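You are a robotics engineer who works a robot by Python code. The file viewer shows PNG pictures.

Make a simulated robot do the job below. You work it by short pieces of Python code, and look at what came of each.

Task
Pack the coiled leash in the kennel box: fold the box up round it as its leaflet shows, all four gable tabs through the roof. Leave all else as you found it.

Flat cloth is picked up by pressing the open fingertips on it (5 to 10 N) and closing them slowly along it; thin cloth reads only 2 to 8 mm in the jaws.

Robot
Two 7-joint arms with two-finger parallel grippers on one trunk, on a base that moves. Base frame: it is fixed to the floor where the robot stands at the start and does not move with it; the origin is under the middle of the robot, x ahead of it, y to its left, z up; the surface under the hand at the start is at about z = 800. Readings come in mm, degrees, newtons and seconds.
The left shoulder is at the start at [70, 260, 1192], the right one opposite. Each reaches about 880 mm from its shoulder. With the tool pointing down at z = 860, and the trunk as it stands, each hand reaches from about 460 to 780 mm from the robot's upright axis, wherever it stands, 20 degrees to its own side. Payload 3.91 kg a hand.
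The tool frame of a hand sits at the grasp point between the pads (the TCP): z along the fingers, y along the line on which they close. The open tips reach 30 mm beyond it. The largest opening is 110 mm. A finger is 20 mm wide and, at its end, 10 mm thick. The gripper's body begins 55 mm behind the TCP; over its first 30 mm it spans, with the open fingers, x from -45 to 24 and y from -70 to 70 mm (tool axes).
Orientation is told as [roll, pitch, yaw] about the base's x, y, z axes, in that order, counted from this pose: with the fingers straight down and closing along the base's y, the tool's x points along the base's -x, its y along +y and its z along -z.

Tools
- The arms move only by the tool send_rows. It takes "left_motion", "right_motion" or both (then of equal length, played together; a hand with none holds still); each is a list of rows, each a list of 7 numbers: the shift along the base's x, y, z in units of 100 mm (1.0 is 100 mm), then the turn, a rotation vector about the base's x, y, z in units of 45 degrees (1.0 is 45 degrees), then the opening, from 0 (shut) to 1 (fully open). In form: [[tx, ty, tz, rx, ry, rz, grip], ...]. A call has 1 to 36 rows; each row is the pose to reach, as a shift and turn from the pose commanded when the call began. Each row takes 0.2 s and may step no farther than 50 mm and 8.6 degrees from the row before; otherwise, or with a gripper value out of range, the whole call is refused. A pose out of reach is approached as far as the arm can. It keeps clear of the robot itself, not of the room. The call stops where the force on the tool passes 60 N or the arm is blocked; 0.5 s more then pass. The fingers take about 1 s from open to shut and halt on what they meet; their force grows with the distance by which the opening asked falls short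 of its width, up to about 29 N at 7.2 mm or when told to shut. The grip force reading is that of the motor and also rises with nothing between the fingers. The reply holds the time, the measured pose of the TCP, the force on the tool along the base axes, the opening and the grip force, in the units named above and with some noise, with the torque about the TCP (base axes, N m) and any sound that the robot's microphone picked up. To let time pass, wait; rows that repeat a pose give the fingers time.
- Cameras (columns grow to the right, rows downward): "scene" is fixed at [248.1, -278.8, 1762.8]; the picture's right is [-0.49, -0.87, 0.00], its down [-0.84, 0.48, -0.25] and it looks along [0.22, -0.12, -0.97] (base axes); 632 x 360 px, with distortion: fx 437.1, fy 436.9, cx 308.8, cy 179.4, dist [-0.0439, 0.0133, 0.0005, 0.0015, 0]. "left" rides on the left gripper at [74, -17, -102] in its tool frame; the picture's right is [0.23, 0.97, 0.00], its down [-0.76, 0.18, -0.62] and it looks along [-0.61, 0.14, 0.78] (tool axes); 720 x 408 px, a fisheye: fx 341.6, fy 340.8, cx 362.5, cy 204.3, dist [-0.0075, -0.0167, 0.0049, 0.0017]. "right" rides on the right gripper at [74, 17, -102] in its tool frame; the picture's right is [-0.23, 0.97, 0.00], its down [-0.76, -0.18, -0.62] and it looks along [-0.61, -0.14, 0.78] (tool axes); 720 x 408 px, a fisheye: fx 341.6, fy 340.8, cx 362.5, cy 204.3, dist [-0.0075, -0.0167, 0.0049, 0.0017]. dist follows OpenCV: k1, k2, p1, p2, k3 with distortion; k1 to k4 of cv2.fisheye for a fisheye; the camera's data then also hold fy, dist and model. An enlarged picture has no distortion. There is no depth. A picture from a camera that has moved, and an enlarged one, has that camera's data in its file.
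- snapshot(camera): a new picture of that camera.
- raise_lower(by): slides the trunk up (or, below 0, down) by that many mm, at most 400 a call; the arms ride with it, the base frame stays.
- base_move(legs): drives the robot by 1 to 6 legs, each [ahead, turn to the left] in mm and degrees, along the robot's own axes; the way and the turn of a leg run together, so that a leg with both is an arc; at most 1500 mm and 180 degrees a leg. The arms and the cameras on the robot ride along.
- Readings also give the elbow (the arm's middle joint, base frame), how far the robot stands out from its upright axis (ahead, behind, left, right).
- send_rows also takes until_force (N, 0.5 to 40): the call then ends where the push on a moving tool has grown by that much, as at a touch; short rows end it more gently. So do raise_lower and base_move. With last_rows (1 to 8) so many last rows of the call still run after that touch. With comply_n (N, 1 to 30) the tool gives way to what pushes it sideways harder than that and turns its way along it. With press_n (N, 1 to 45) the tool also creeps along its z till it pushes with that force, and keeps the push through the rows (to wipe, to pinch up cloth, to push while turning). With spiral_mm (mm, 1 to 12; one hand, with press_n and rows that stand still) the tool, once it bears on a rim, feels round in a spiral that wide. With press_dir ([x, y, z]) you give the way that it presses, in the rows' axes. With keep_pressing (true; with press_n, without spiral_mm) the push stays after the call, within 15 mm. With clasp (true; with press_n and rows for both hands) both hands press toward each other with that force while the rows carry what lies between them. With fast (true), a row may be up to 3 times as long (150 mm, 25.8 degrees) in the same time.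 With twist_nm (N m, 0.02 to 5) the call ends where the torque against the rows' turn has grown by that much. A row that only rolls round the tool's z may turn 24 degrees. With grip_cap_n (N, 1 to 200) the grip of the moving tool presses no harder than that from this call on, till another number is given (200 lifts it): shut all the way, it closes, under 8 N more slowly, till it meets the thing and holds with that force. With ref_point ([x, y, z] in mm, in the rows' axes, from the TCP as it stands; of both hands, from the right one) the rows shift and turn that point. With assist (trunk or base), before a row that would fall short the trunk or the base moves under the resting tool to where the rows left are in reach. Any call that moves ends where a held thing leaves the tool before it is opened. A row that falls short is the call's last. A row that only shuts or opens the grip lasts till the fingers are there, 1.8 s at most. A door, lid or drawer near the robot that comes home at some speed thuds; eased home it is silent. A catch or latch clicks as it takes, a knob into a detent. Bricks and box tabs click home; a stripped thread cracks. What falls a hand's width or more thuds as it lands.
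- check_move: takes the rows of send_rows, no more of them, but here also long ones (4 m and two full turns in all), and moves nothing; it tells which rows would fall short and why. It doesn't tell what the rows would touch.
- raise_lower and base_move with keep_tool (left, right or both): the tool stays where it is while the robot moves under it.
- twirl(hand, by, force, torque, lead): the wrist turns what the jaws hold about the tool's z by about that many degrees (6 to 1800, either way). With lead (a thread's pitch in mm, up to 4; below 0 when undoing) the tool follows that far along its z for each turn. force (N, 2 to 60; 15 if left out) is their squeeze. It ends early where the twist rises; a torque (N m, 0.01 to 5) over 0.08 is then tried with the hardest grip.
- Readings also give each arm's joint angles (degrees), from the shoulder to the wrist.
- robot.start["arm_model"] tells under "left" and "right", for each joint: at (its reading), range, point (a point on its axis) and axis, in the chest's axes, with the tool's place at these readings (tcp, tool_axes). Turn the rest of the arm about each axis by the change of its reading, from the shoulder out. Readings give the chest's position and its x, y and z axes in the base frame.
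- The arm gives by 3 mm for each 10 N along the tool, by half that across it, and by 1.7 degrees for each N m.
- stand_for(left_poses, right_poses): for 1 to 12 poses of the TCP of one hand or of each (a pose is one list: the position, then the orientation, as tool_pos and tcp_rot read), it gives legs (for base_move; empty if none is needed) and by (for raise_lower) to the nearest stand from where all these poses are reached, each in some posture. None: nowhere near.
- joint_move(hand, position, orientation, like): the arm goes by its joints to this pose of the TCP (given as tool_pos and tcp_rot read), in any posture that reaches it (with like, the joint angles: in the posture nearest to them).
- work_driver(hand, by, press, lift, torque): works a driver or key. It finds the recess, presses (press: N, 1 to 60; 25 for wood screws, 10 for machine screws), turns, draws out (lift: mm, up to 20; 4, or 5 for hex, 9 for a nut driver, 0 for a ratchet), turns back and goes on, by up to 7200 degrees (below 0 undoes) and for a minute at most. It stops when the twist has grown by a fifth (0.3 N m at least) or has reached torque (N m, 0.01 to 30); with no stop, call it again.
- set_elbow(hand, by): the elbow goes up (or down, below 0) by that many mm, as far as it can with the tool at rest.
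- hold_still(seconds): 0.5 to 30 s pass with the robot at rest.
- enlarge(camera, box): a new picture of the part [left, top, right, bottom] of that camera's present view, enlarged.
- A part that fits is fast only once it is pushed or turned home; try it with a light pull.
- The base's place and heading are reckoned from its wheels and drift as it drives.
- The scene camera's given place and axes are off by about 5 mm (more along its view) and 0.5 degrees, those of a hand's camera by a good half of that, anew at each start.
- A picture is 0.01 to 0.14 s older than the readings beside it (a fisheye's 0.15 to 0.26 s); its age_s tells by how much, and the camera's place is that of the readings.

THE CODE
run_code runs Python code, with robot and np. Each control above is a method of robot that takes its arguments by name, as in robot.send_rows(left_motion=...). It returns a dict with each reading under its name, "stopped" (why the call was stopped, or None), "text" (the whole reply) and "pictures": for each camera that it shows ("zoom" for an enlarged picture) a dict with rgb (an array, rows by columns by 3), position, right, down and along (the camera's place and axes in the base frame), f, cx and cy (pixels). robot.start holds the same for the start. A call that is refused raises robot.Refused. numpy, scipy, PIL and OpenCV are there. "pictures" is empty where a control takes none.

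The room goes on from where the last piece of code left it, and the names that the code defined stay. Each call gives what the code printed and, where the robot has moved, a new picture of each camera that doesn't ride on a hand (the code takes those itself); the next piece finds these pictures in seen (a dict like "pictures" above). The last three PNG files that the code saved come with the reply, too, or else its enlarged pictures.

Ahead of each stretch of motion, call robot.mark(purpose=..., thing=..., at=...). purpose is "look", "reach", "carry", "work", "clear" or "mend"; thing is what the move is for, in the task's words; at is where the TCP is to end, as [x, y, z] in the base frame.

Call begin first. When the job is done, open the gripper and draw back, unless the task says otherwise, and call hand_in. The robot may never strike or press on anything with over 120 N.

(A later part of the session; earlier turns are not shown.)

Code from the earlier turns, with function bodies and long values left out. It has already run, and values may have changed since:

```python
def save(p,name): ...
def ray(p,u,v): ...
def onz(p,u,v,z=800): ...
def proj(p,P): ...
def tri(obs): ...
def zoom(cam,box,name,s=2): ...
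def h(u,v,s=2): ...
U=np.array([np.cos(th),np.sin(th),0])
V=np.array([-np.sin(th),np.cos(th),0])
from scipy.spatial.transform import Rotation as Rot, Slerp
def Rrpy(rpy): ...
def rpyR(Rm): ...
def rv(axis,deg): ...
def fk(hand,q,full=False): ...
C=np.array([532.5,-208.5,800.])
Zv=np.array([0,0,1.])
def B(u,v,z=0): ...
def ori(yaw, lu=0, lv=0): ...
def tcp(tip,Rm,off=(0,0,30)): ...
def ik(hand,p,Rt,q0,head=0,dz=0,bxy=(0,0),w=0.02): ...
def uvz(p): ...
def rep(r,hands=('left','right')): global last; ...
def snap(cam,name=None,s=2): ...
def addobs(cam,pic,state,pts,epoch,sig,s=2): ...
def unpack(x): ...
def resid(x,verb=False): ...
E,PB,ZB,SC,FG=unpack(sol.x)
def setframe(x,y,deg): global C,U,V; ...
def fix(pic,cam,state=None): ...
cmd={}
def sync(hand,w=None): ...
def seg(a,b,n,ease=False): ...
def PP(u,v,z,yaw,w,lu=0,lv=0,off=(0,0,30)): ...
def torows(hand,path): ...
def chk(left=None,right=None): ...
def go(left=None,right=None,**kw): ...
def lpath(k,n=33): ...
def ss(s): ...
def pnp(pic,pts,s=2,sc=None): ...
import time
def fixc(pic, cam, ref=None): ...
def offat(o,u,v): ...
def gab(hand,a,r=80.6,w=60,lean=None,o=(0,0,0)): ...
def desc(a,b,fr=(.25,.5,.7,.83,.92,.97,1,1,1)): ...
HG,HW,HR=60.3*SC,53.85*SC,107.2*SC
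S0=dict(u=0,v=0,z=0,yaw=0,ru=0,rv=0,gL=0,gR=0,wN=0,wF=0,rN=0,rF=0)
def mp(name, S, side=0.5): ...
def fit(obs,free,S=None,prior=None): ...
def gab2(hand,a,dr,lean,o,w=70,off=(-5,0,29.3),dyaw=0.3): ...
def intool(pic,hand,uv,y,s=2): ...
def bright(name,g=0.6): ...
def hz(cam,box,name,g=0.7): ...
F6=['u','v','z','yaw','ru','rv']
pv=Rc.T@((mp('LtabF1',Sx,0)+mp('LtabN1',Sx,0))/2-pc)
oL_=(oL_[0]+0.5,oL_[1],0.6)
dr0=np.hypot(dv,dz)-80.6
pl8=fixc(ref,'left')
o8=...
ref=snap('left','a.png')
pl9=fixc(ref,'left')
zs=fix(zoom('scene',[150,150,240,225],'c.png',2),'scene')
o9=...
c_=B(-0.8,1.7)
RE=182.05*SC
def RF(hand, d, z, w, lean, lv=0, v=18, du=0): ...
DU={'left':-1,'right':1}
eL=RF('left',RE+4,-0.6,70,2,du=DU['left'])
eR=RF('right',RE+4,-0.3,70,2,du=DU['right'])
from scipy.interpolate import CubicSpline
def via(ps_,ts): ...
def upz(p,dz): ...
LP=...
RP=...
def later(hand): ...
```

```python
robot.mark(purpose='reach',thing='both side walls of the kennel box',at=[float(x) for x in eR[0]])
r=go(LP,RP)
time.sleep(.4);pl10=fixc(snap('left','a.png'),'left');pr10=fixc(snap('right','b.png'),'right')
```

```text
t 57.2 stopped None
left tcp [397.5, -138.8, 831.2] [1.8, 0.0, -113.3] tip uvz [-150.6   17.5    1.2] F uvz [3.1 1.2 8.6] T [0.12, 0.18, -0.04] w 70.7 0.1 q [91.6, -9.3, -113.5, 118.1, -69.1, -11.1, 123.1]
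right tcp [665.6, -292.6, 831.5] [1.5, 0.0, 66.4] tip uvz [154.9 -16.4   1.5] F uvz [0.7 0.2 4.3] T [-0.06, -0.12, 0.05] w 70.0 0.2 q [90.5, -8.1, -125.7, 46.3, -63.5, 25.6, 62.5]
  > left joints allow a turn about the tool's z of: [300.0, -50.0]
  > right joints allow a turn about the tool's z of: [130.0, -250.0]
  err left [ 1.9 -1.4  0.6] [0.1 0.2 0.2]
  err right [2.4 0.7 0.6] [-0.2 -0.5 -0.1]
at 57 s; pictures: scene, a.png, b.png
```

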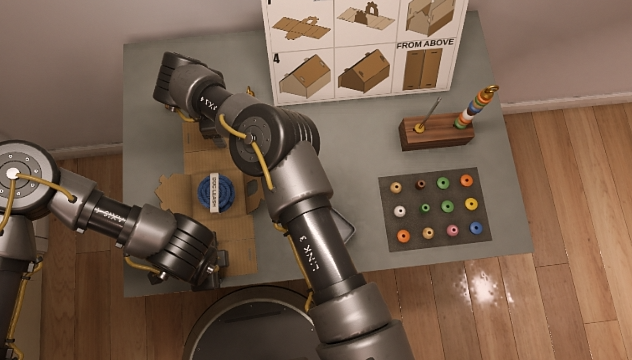

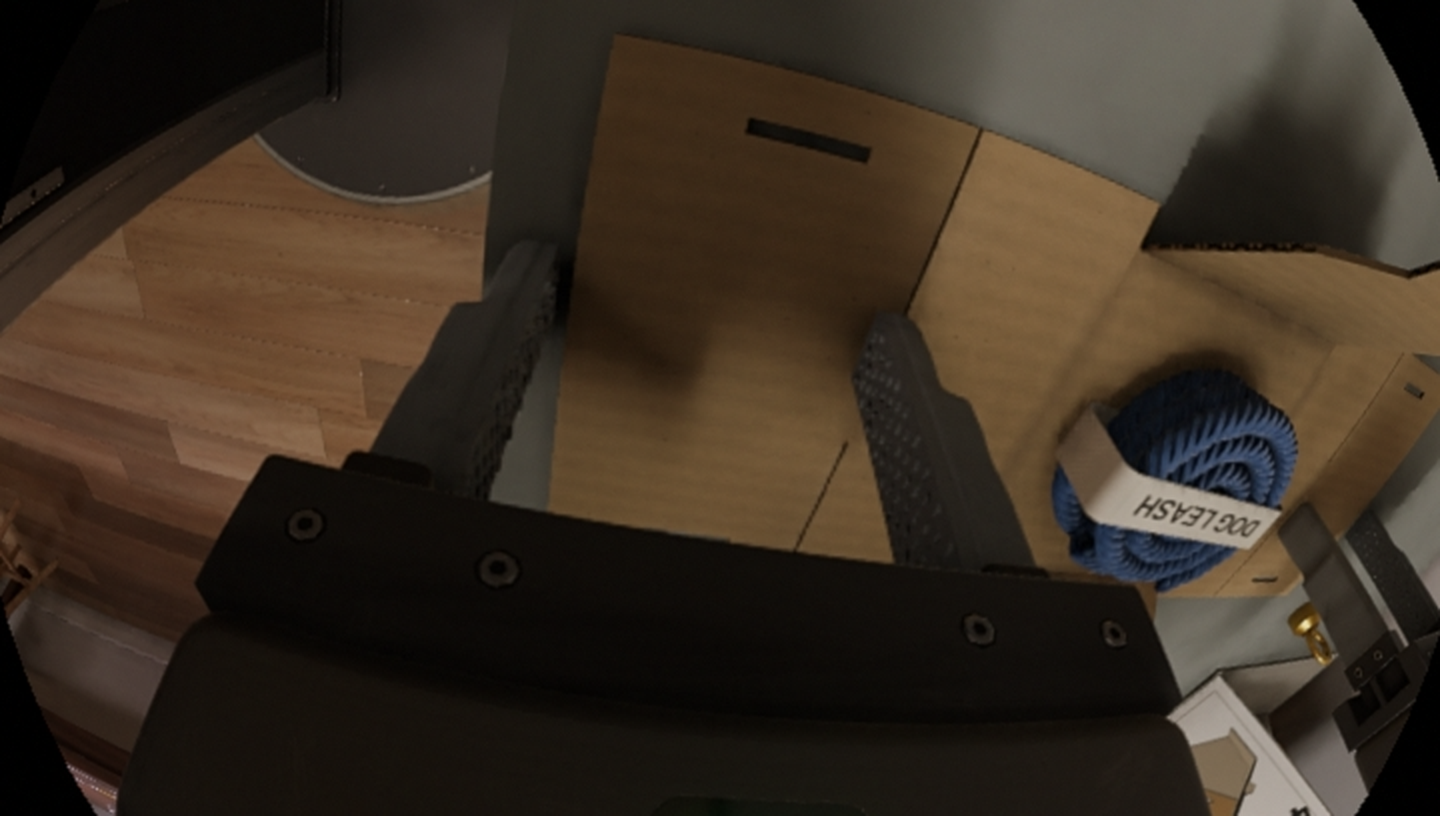

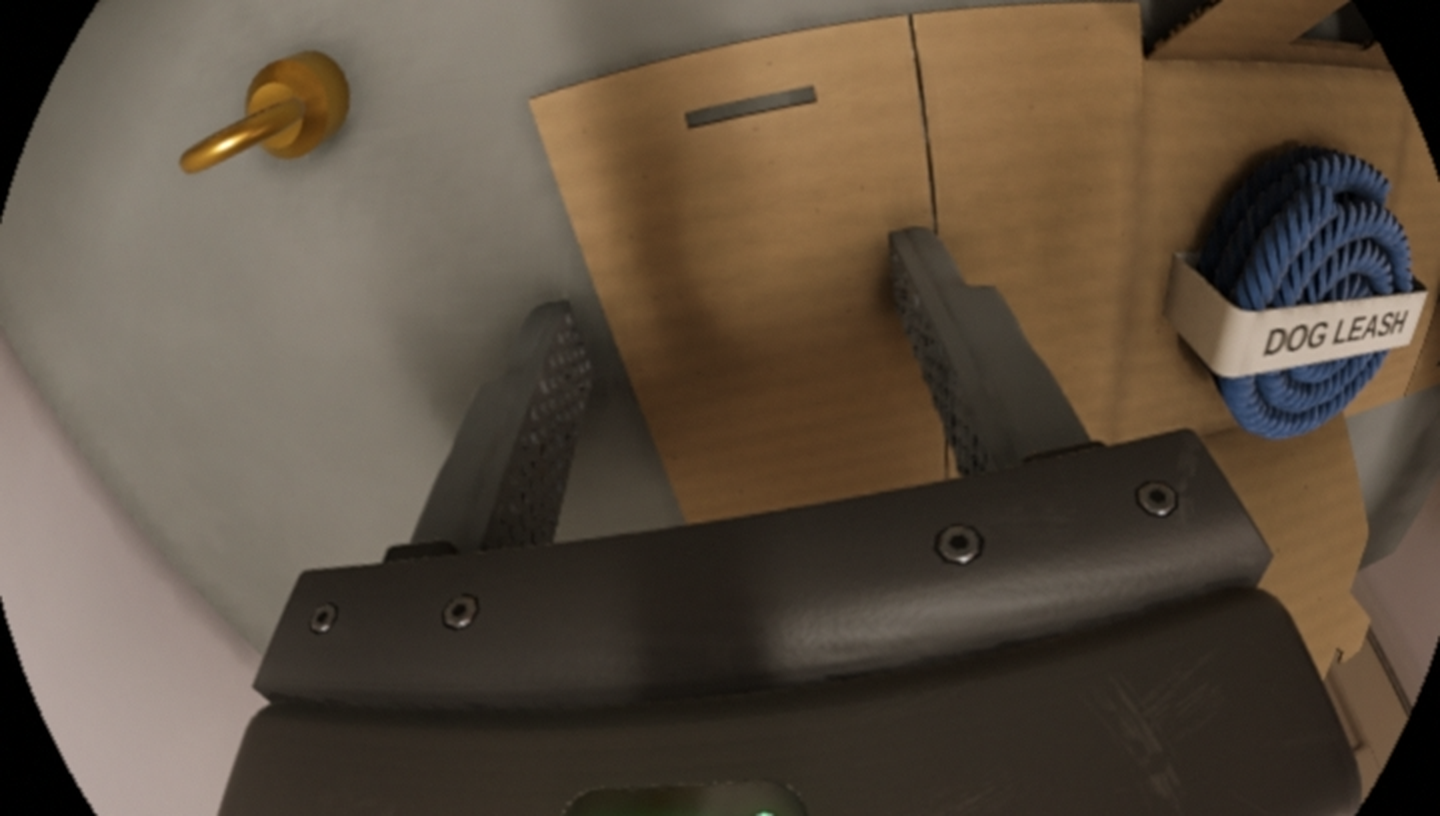

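```python
SL=fit([(pl10,{'NroofL':(614,35),'NcutL':(982,130),'LwallNL':(1158,204),'NcutR1':(847,441),'NslotLoo':(749,117),'NslotLii':(867,163)})],['u','v','z','yaw'])
SR=fit([(pr10,{'FroofR':(528,99),'FcutR':(911,15),'RwallFR':(1138,3),'FslotRoo':(684,115),'FslotRii':(817,101)})],['u','v','z','yaw'])
print(intool(pl10,'left',(571,290),-31),intool(pr10,'right',(612,335),-28))
DU={'left':SL['u']+0.8,'right':SR['u']};print(DU)
ZT={'left':1.2,'right':0.3}
pth={hd:[RF(hd,RE+d,ZT[hd],70,2,du=DU[hd]) for d in (2,0,-2,-3.5,-3.5,-3.5)] for hd in DU}
robot.mark(purpose='work',thing='both side walls of the kennel box',at=[float(x) for x in later('right')[-1][0]])
r=go(pth['left'],pth['right'])
time.sleep(.3);hz('left',[230,100,330,200],'a.png');hz('right',[250,120,350,220],'b.png');
```

```text
{'u': -3.33, 'v': 0.58, 'z': -2.2, 'yaw': -0.31} rms 0.24 worst NcutL 0.36
{'u': -0.74, 'v': 0.21, 'z': -0.71, 'yaw': -0.24} rms 0.32 worst FslotRoo 0.55
[ 11.8 -31.   10.8] [  1.3 -28.   26.7]
{'left': np.float64(-2.5296943430039933), 'right': np.float64(-0.7414440499763361)}
t 58.7 stopped None
left tcp [399.5, -140.3, 831.1] [1.6, 0.1, -113.6] tip uvz [-148.2   17.     1.1] F uvz [-4.9  0.8  1. ] T [0.14, 0.19, -0.07] w 69.7 2.1 q [91.6, -9.1, -113.4, 117.4, -68.9, -10.6, 121.9]
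right tcp [656.8, -290.2, 831.5] [1.4, -0.1, 66.4] tip uvz [145.9 -17.6   1.5] F uvz [ 5.4 -0.6  0.6] T [-0.06, -0.11, 0.0] w 71.0 2.6 q [91.0, -6.3, -123.8, 50.6, -63.8, 22.8, 64.2]
  > left joints allow a turn about the tool's z of: [300.0, -50.0]
  > right joints allow a turn about the tool's z of: [130.0, -250.0]
  err left [-1.5 -0.5 -1.3] [ 0.3  0.3 -0.1]
  err right [ 2.  -0.5 -0. ] [-0.1 -0.6 -0.1]
at 59 s; pictures: scene, a.png, b.png
```

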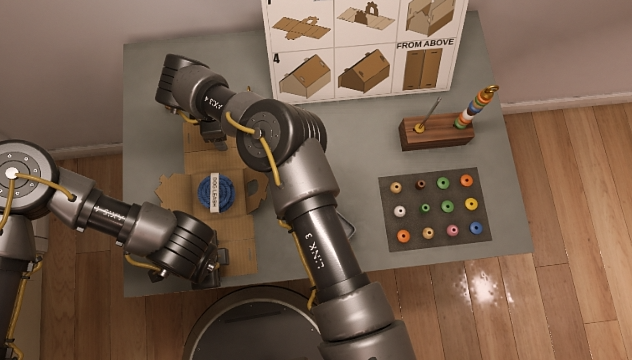

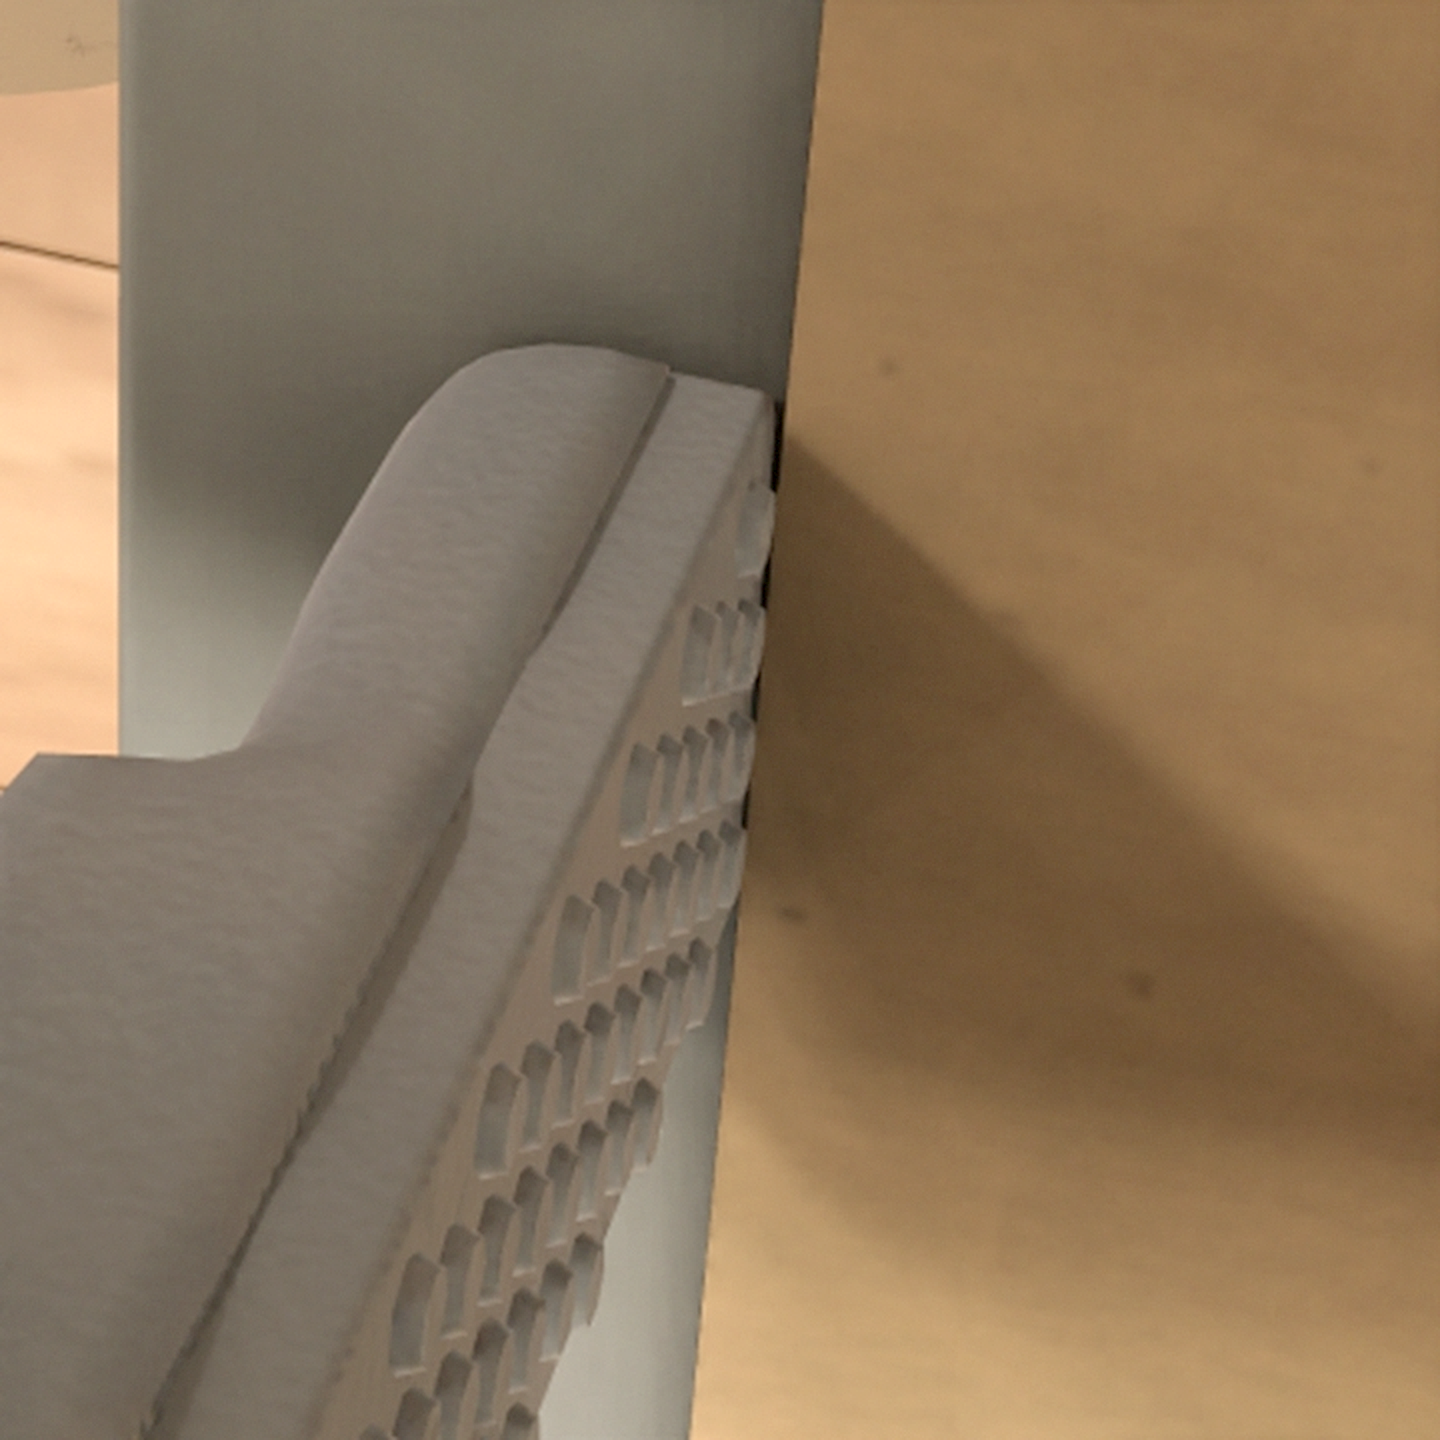

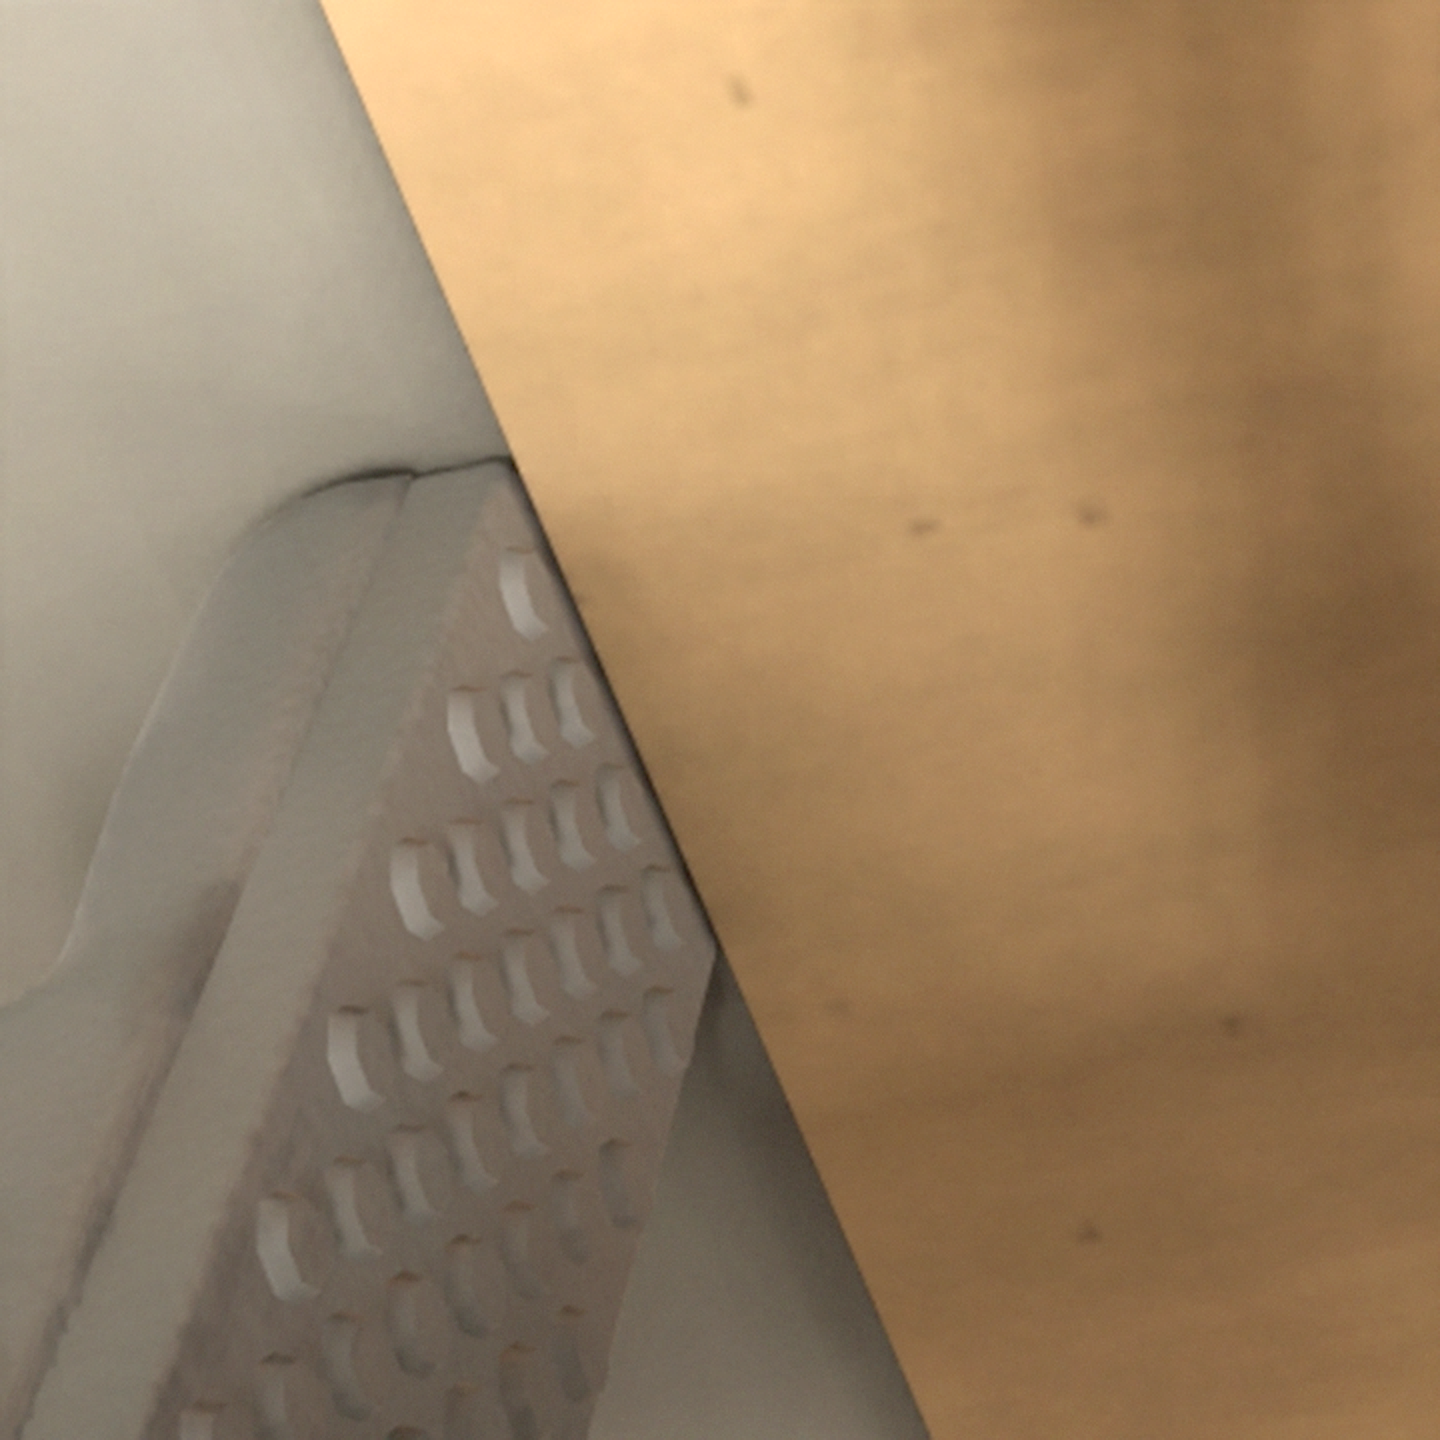

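```python
def RF2(hand,d,z,w,lean,lv=0,dyaw=0,v=8,x=-10,y=None,zz=30):
    sg=-1 if hand=='left' else 1
    Rm=rv(V,sg*lean)@rv(Zv,dyaw)@ori(270 if sg<0 else 90,0,-sg*lv)
    return [tcp(B(sg*d+DU[hand],-sg*v,z+ZT[hand]),Rm,(x,-w/2 if y is None else y,zz)),Rm,w]
RL=RE-HR
tab=[(1.5,2,0,1.5,4),(7,3,6,1.5,4),(13,4,13,1.5,4),(20,6,20,1,4),(28,8,20,0,4),(36,10,20,0,4),(44,10,20,0,4.5)]
pth={hd:[RF2(hd,HR+(RL-i)*np.cos(np.radians(a)),(RL-i)*np.sin(np.radians(a)),70,ln,lv,dy) for a,ln,lv,dy,i in tab] for hd in DU}
if chk(pth['left'],pth['right']): r=go(pth['left'],pth['right'])
time.sleep(.4);pl11=fixc(snap('left','a.png'),'left');pr11=fixc(snap('right','b.png'),'right');zs=fix(zoom('scene',[130,105,310,290],'c.png',2),'scene')
```

```text
check: every row is in reach
t 61.3 stopped None
left tcp [421.6, -138.3, 881.3] [10.6, -20.0, -117.1] tip uvz [-124.7   17.2   53.6] F uvz [-0.3  0.2 -0.4] T [0.03, 0.01, 0.04] w 68.8 0.1 q [92.6, 6.4, -109.6, 132.4, -59.7, -29.2, 114.8]
right tcp [636.2, -290.0, 879.2] [10.3, -19.8, 62.9] tip uvz [123.  -15.4  51.4] F uvz [ 0.2  0.8 -0.4] T [-0.02, -0.02, 0.0] w 70.3 0.0 q [92.3, 10.4, -111.4, 66.0, -57.3, 28.3, 66.1]
  > left joints allow a turn about the tool's z of: [280.0, -50.0]
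  > right joints allow a turn about the tool's z of: [120.0, -260.0]
  err left [ 1.1 -0.5  0.6] [-0.3  0.2  0.1]
  err right [ 0.9  1.7 -0.6] [-0.  -0.3 -0.1]
at 61 s; pictures: scene, a.png, b.png, c.png
```

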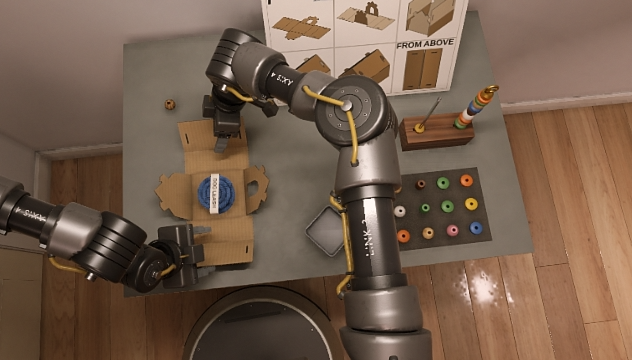

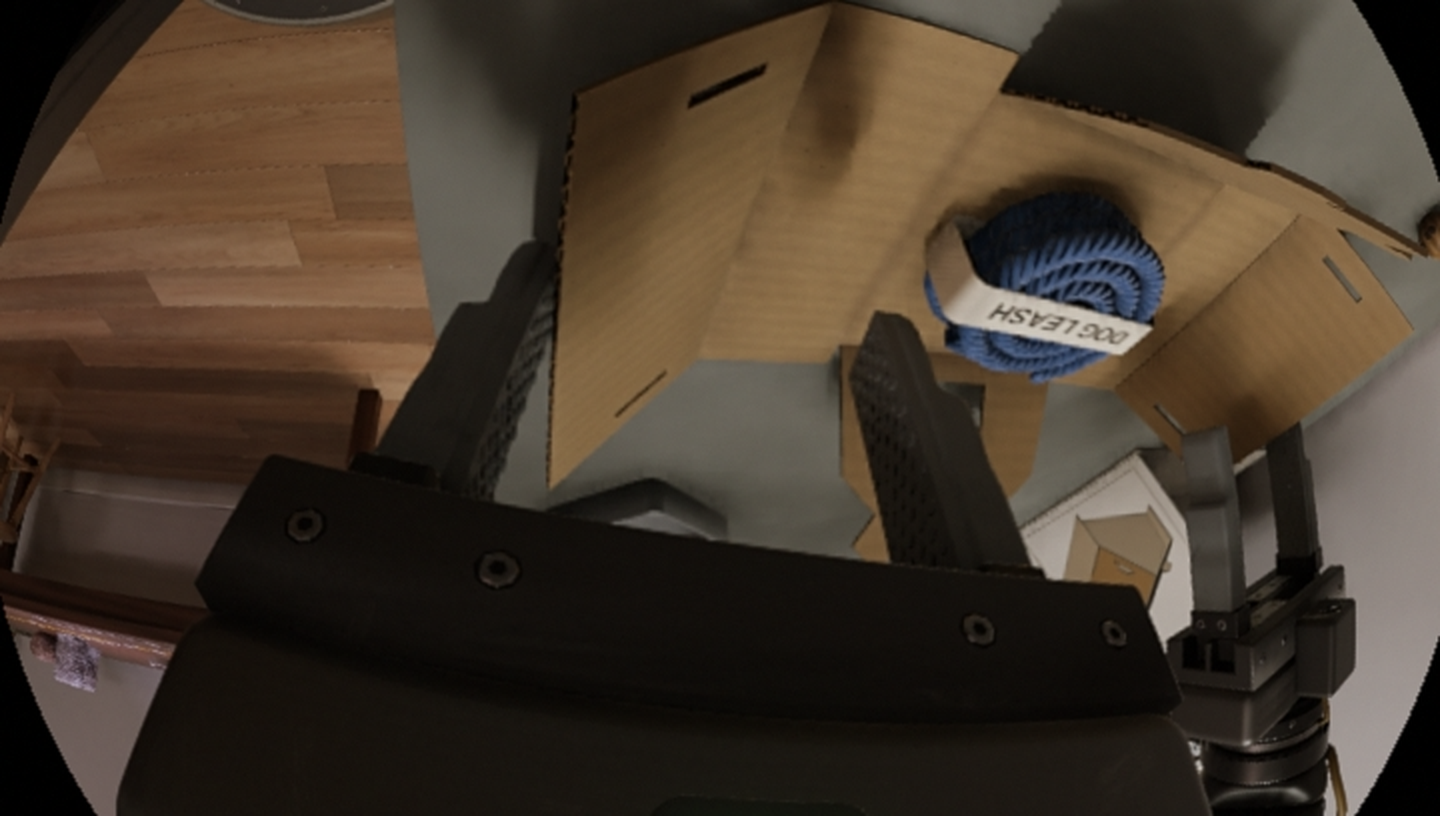

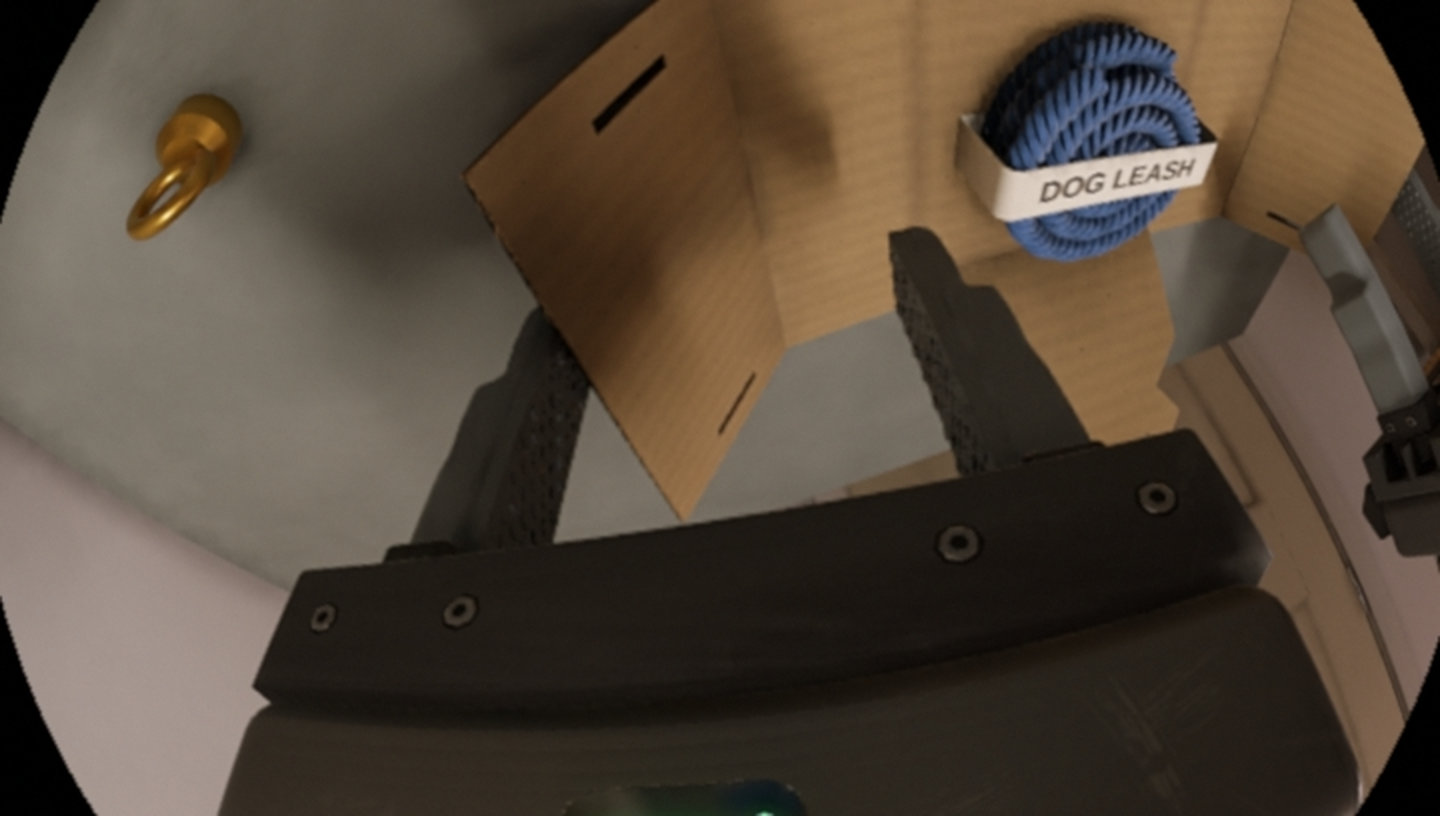

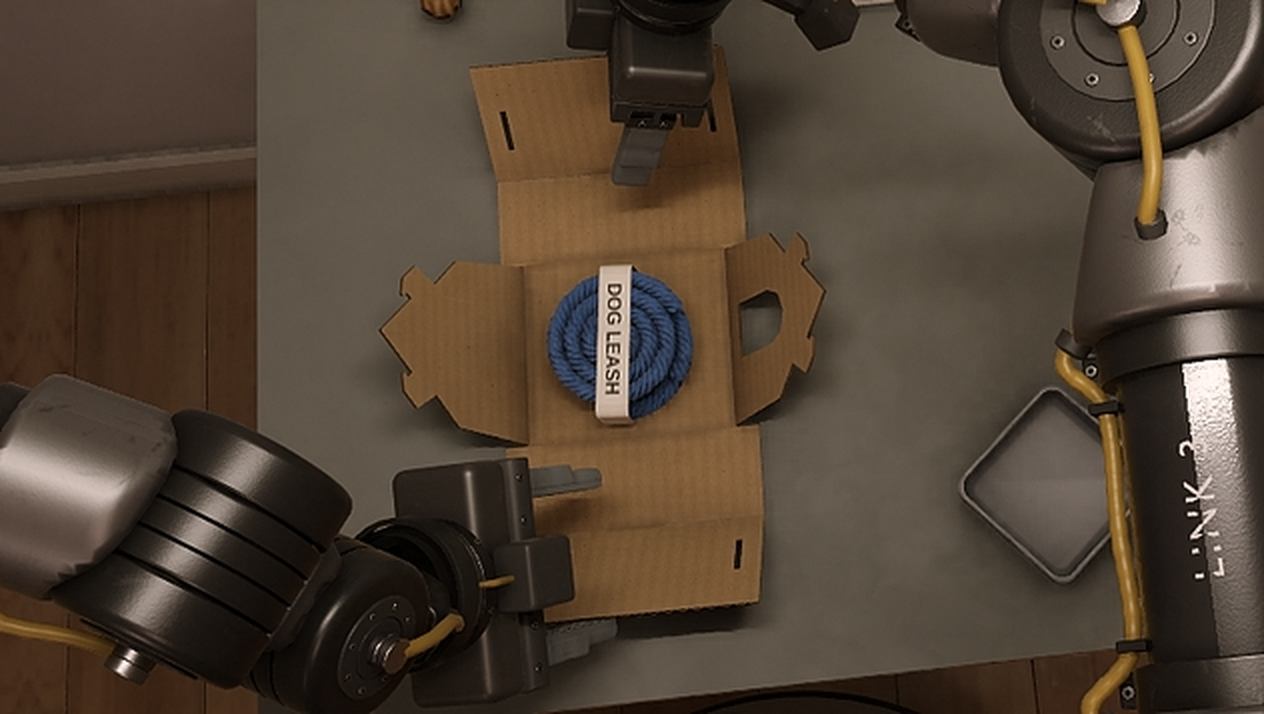

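```python
oL=(pl11,{'NroofL':(577,96),'NroofR':(552,489),'NcutL':(835,4),'NcutR':(699,359),'LwallNL':(1016,54),'FcutL':(1299,216),'FcutR':(1114,389),'FroofL':(1414,328),'RwallNR':(838,364)})
oR=(pr11,{'FroofR':(466,176),'FroofL':(685,521),'FcutL':(786,349),'NcutL':(1224,216),'FslotRoo':(593,124),'FslotRii':(665,69)})
oS=(zs,{'FroofL':(470,69),'FcutL':(497,183),'FcutR':(741,161),'LwallFL':(501,264),'RwallNR':(760,425),'LwallNL':(507,450),'NcutR':(764,516),'NroofR':(759,602),'Lapex':(380,331),'Rapex':(824,290),'RshF':(768,234),'LshF':(456,262)})
Si=dict(S0,gL=59,gR=54,wN=8,wF=8,rN=35,rF=35);W4=['wN','rN','wF','rF']
SL=fit([oL],F6[:4]+W4,Si);SR=fit([oR],F6[:4]+['wF','rF'],dict(Si,wN=SL['wN']));SS=fit([oS],['u','v','yaw','gL','gR']+W4,Si);fit([oL,oR,oS],F6[:4]+W4+['gL','gR'],Si)
print(uvz(mp('NroofL',SL)),uvz(mp('NcutL',SL)),uvz(mp('FroofR',SR)),uvz(mp('FcutR',SR)))
```

```text
{'u': 0.38, 'v': -3.89, 'z': -1.14, 'yaw': -1.18, 'wN': 2.58, 'rN': 41.22, 'wF': 5.26, 'rF': 39.8} rms 2.96 worst FcutL 6.97
{'u': -0.58, 'v': 1.14, 'z': 1.32, 'yaw': -0.89, 'wF': -0.1, 'rF': 46.0} rms 0.44 worst FslotRoo 0.74
{'u': -1.24, 'v': 2.33, 'yaw': -1.1, 'gL': 58.01, 'gR': 53.36, 'wN': 1.73, 'rN': 43.75, 'wF': 0.46, 'rF': 45.57} rms 0.84 worst LwallFL 2.32
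{'u': -1.76, 'v': 0.23, 'z': 2.73, 'yaw': -1.27, 'wN': 1.46, 'rN': 44.15, 'wF': 1.52, 'rF': 43.9, 'gL': 56.64, 'gR': 54.83} rms 2.56 worst FcutL 10.37
[-159.4   72.4   53.1] [-105.6   71.3    1.3] [157.6 -74.3  55. ] [105.9 -73.5   1.2]
at 61 s; pictures: none, as the robot has not moved
```

```python
setframe(C[0],C[1],np.degrees(np.arctan2(U[1],U[0]))-1.0)
WL=HR-HW
def GR(hand,w_,s,w=0,lean=10,lv=20,v=18):
    a=np.radians(w_);l=np.radians(lean)
    return RF2(hand,HW+WL*np.cos(a)+s*np.sin(l),WL*np.sin(a)+s*np.cos(l)+0.5,w,lean,lv,0,v,x=0,y=0)
pth={}
for hd in DU:
    g=GR(hd,0,44,70);pth[hd]=seg(cmd[hd],g,3)+[[g[0],g[1],w] for w in (52,36,20,8,0,0)]
    pth[hd][2][2]=64
robot.mark(purpose='work',thing='both side walls of the kennel box',at=[float(x) for x in GR('right',88,44)[0]])
r=go(pth['left'],pth['right'],grip_cap_n=15)
time.sleep(.4);pl12=fixc(snap('left','a.png'),'left');pr12=fixc(snap('right','b.png'),'right');zs=fix(zoom('scene',[130,105,310,290],'c.png',2),'scene')
```

```text
t 66.5 stopped None
left tcp [431.3, -138.9, 871.3] [11.0, -19.6, -118.1] tip uvz [-115.9   18.6   43.6] F uvz [ 2.7  0.  -0.4] T [-0.11, -0.14, 0.02] w 1.4 15.6 q [91.3, 7.7, -109.8, 130.1, -58.9, -28.8, 109.9]
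right tcp [626.3, -289.8, 871.5] [10.9, -19.8, 61.8] tip uvz [114.  -17.1  43.8] F uvz [-2.6  0.7  0. ] T [0.1, 0.13, 0.0] w 1.4 15.5 q [91.2, 11.6, -110.5, 68.3, -57.2, 26.3, 67.7]
  > left joints allow a turn about the tool's z of: [280.0, -60.0]
  > right joints allow a turn about the tool's z of: [120.0, -260.0]
  err left [ 1.8 -0.2 -1.5] [-0.1 -0.3  0.2]
  err right [ 0.   0.9 -0.4] [0.2 0.2 0.1]
at 67 s; pictures: scene, a.png, b.png, c.png
```

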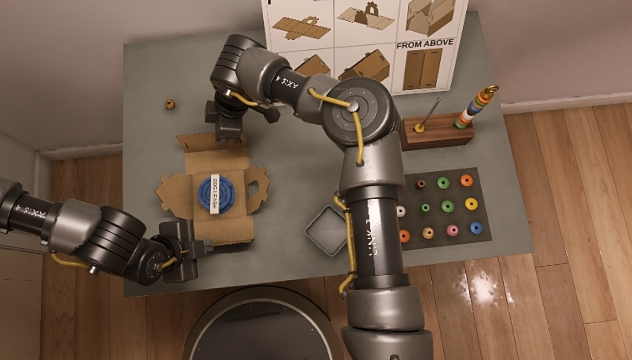

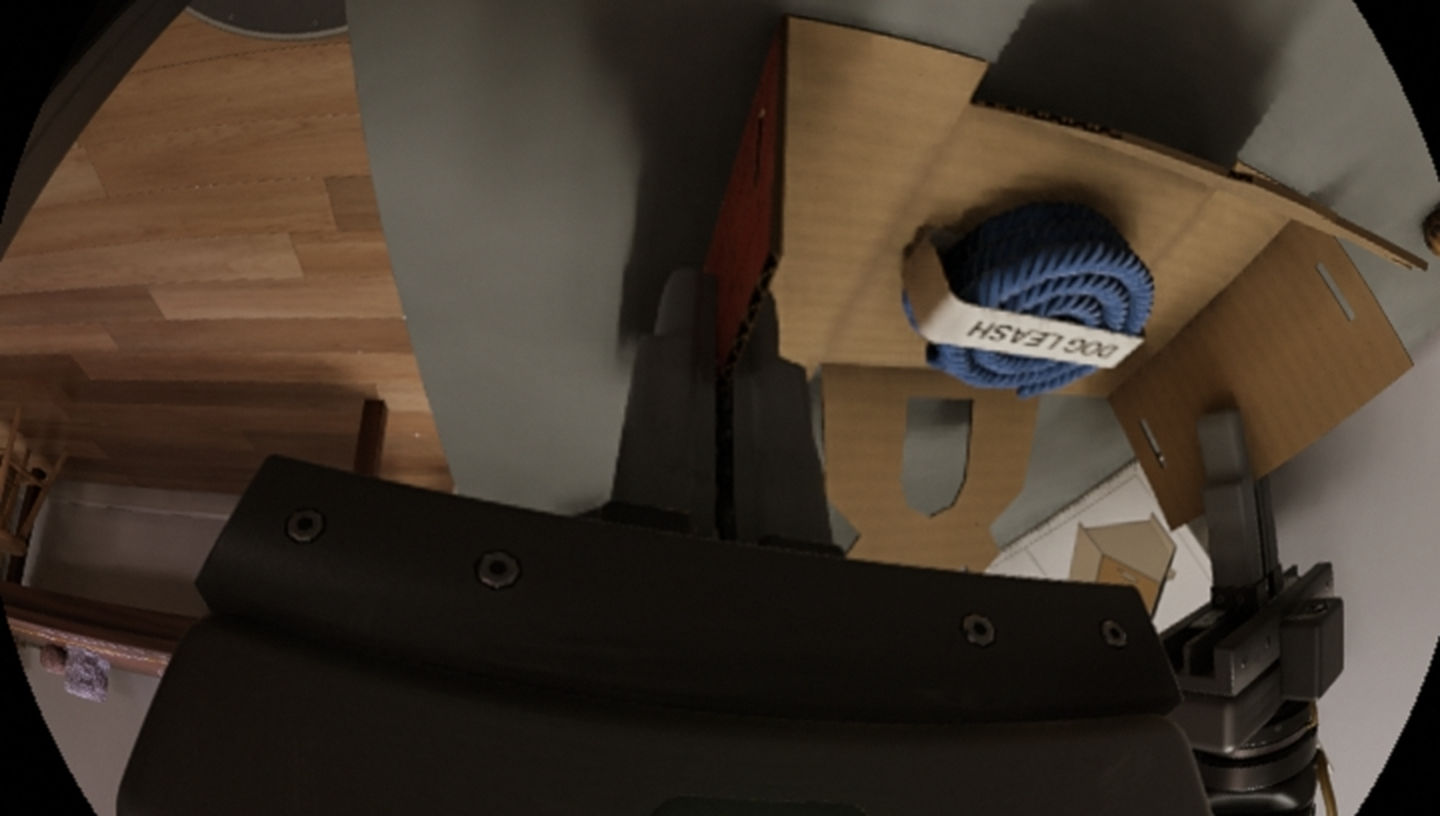

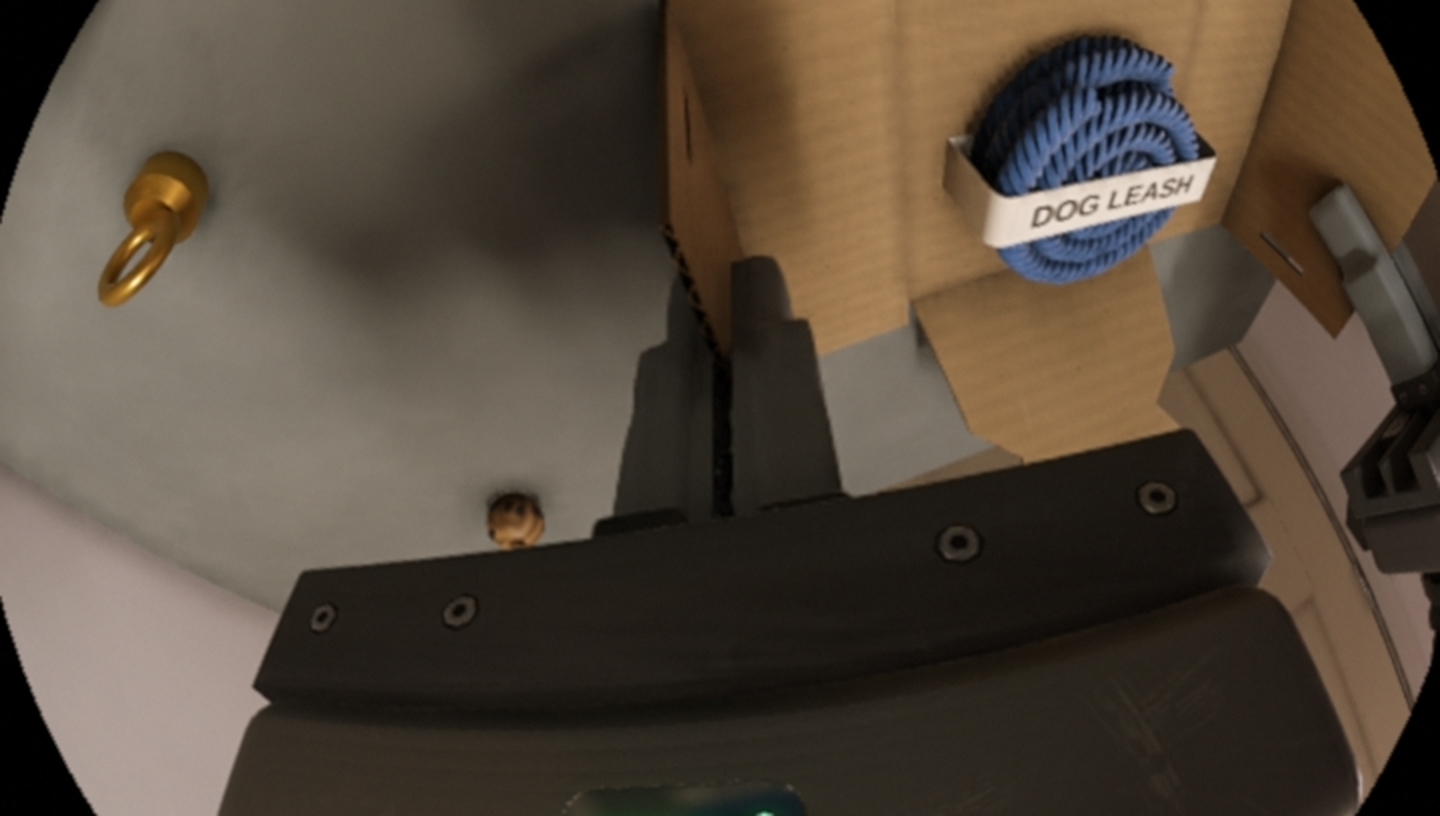

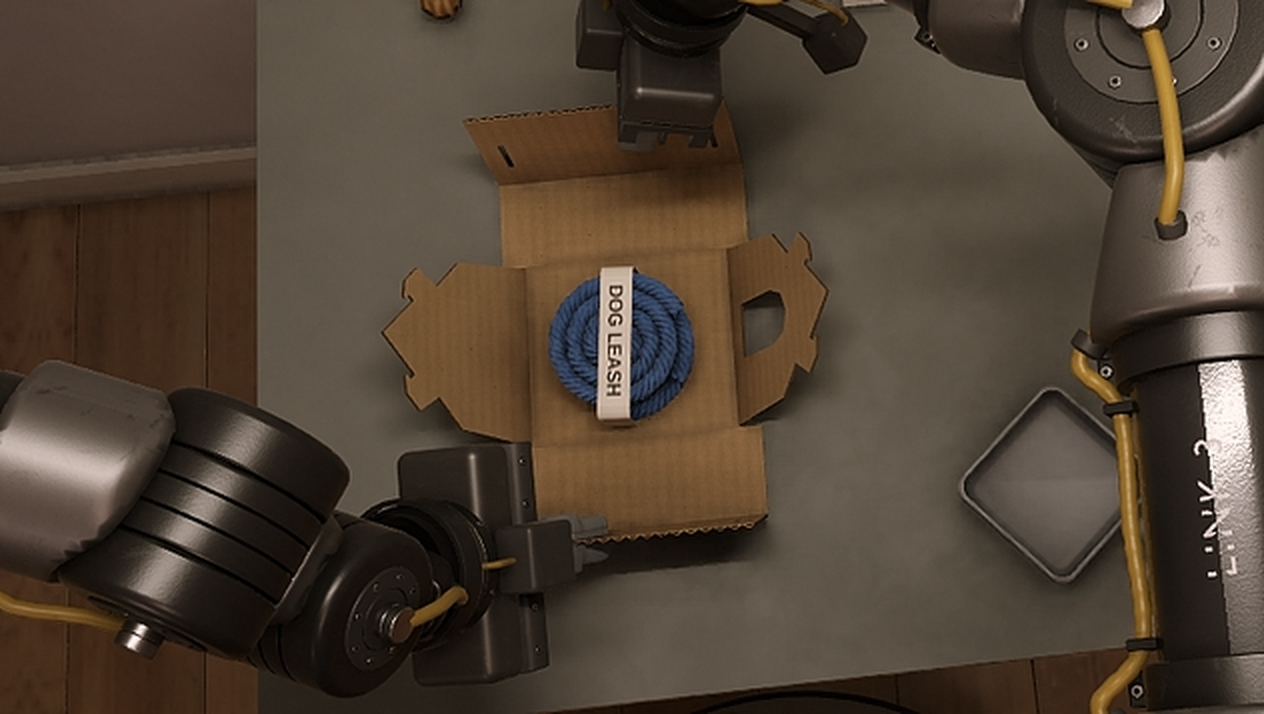

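```python
oS=(zs,{'FroofL':(465,124),'FcutL':(500,185),'FcutR':(743,162),'LwallFL':(503,265),'RwallNR':(763,425),'NcutR':(767,515),'Lapex':(383,333),'Rapex':(828,290)})
SS=fit([oS],['u','v','yaw','gL','gR','wN','wF','rF'],dict(Si,rF=80))
angs=[3,9,18,28,38,48,58,67,75,82,87,89,89]
pth={hd:[] for hd in DU}
for hd in DU:
    sg=-1 if hd=='left' else 1
    for a in angs:
        p=GR(hd,a,44,lean=10-7*ss(a/89));p[0]=p[0]-sg*U*np.interp(a,[0,9,50,89],[1.5,2,1,0])-Zv*np.interp(a,[0,30,89],[0,1,2]);pth[hd].append(p)
if chk(pth['left'],pth['right']): r=go(pth['left'],pth['right'])
time.sleep(.3);pl13=fixc(snap('left','a.png'),'left');pr13=fixc(snap('right','b.png'),'right');zs=fix(zoom('scene',[130,105,310,290],'c.png',2),'scene')
```

```text
{'u': -1.42, 'v': 0.91, 'yaw': 0.12, 'gL': 57.96, 'gR': 52.71, 'wN': 3.0, 'wF': -2.74, 'rF': 82.77} rms 0.91 worst LwallFL 1.98
check: every row is in reach
t 69.6 stopped None
left tcp [485.1, -164.0, 923.8] [3.1, -19.8, -115.7] tip uvz [-60.2  18.2  95.6] F uvz [-1.4 -0.8 -0.9] T [0.07, 0.09, -0.08] w 1.4 15.2 q [96.8, 13.1, -103.2, 118.6, -57.7, -6.1, 99.6]
right tcp [570.6, -262.5, 924.2] [3.1, -19.7, 64.2] tip uvz [ 55.6 -15.6  96. ] F uvz [1.1 1.3 0.2] T [-0.06, -0.09, -0.06] w 1.4 15.2 q [95.5, 20.2, -103.0, 96.1, -59.2, 9.9, 82.5]
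  > left joints allow a turn about the tool's z of: [270.0, -70.0]
  > right joints allow a turn about the tool's z of: [90.0, -270.0]
  err left [-0.3  0.2 -1.5] [ 0.2  0.  -0.1]
  err right [ 0.1  2.7 -0.2] [-0.3  0.  -0.2]
at 70 s; pictures: scene, a.png, b.png, c.png
```

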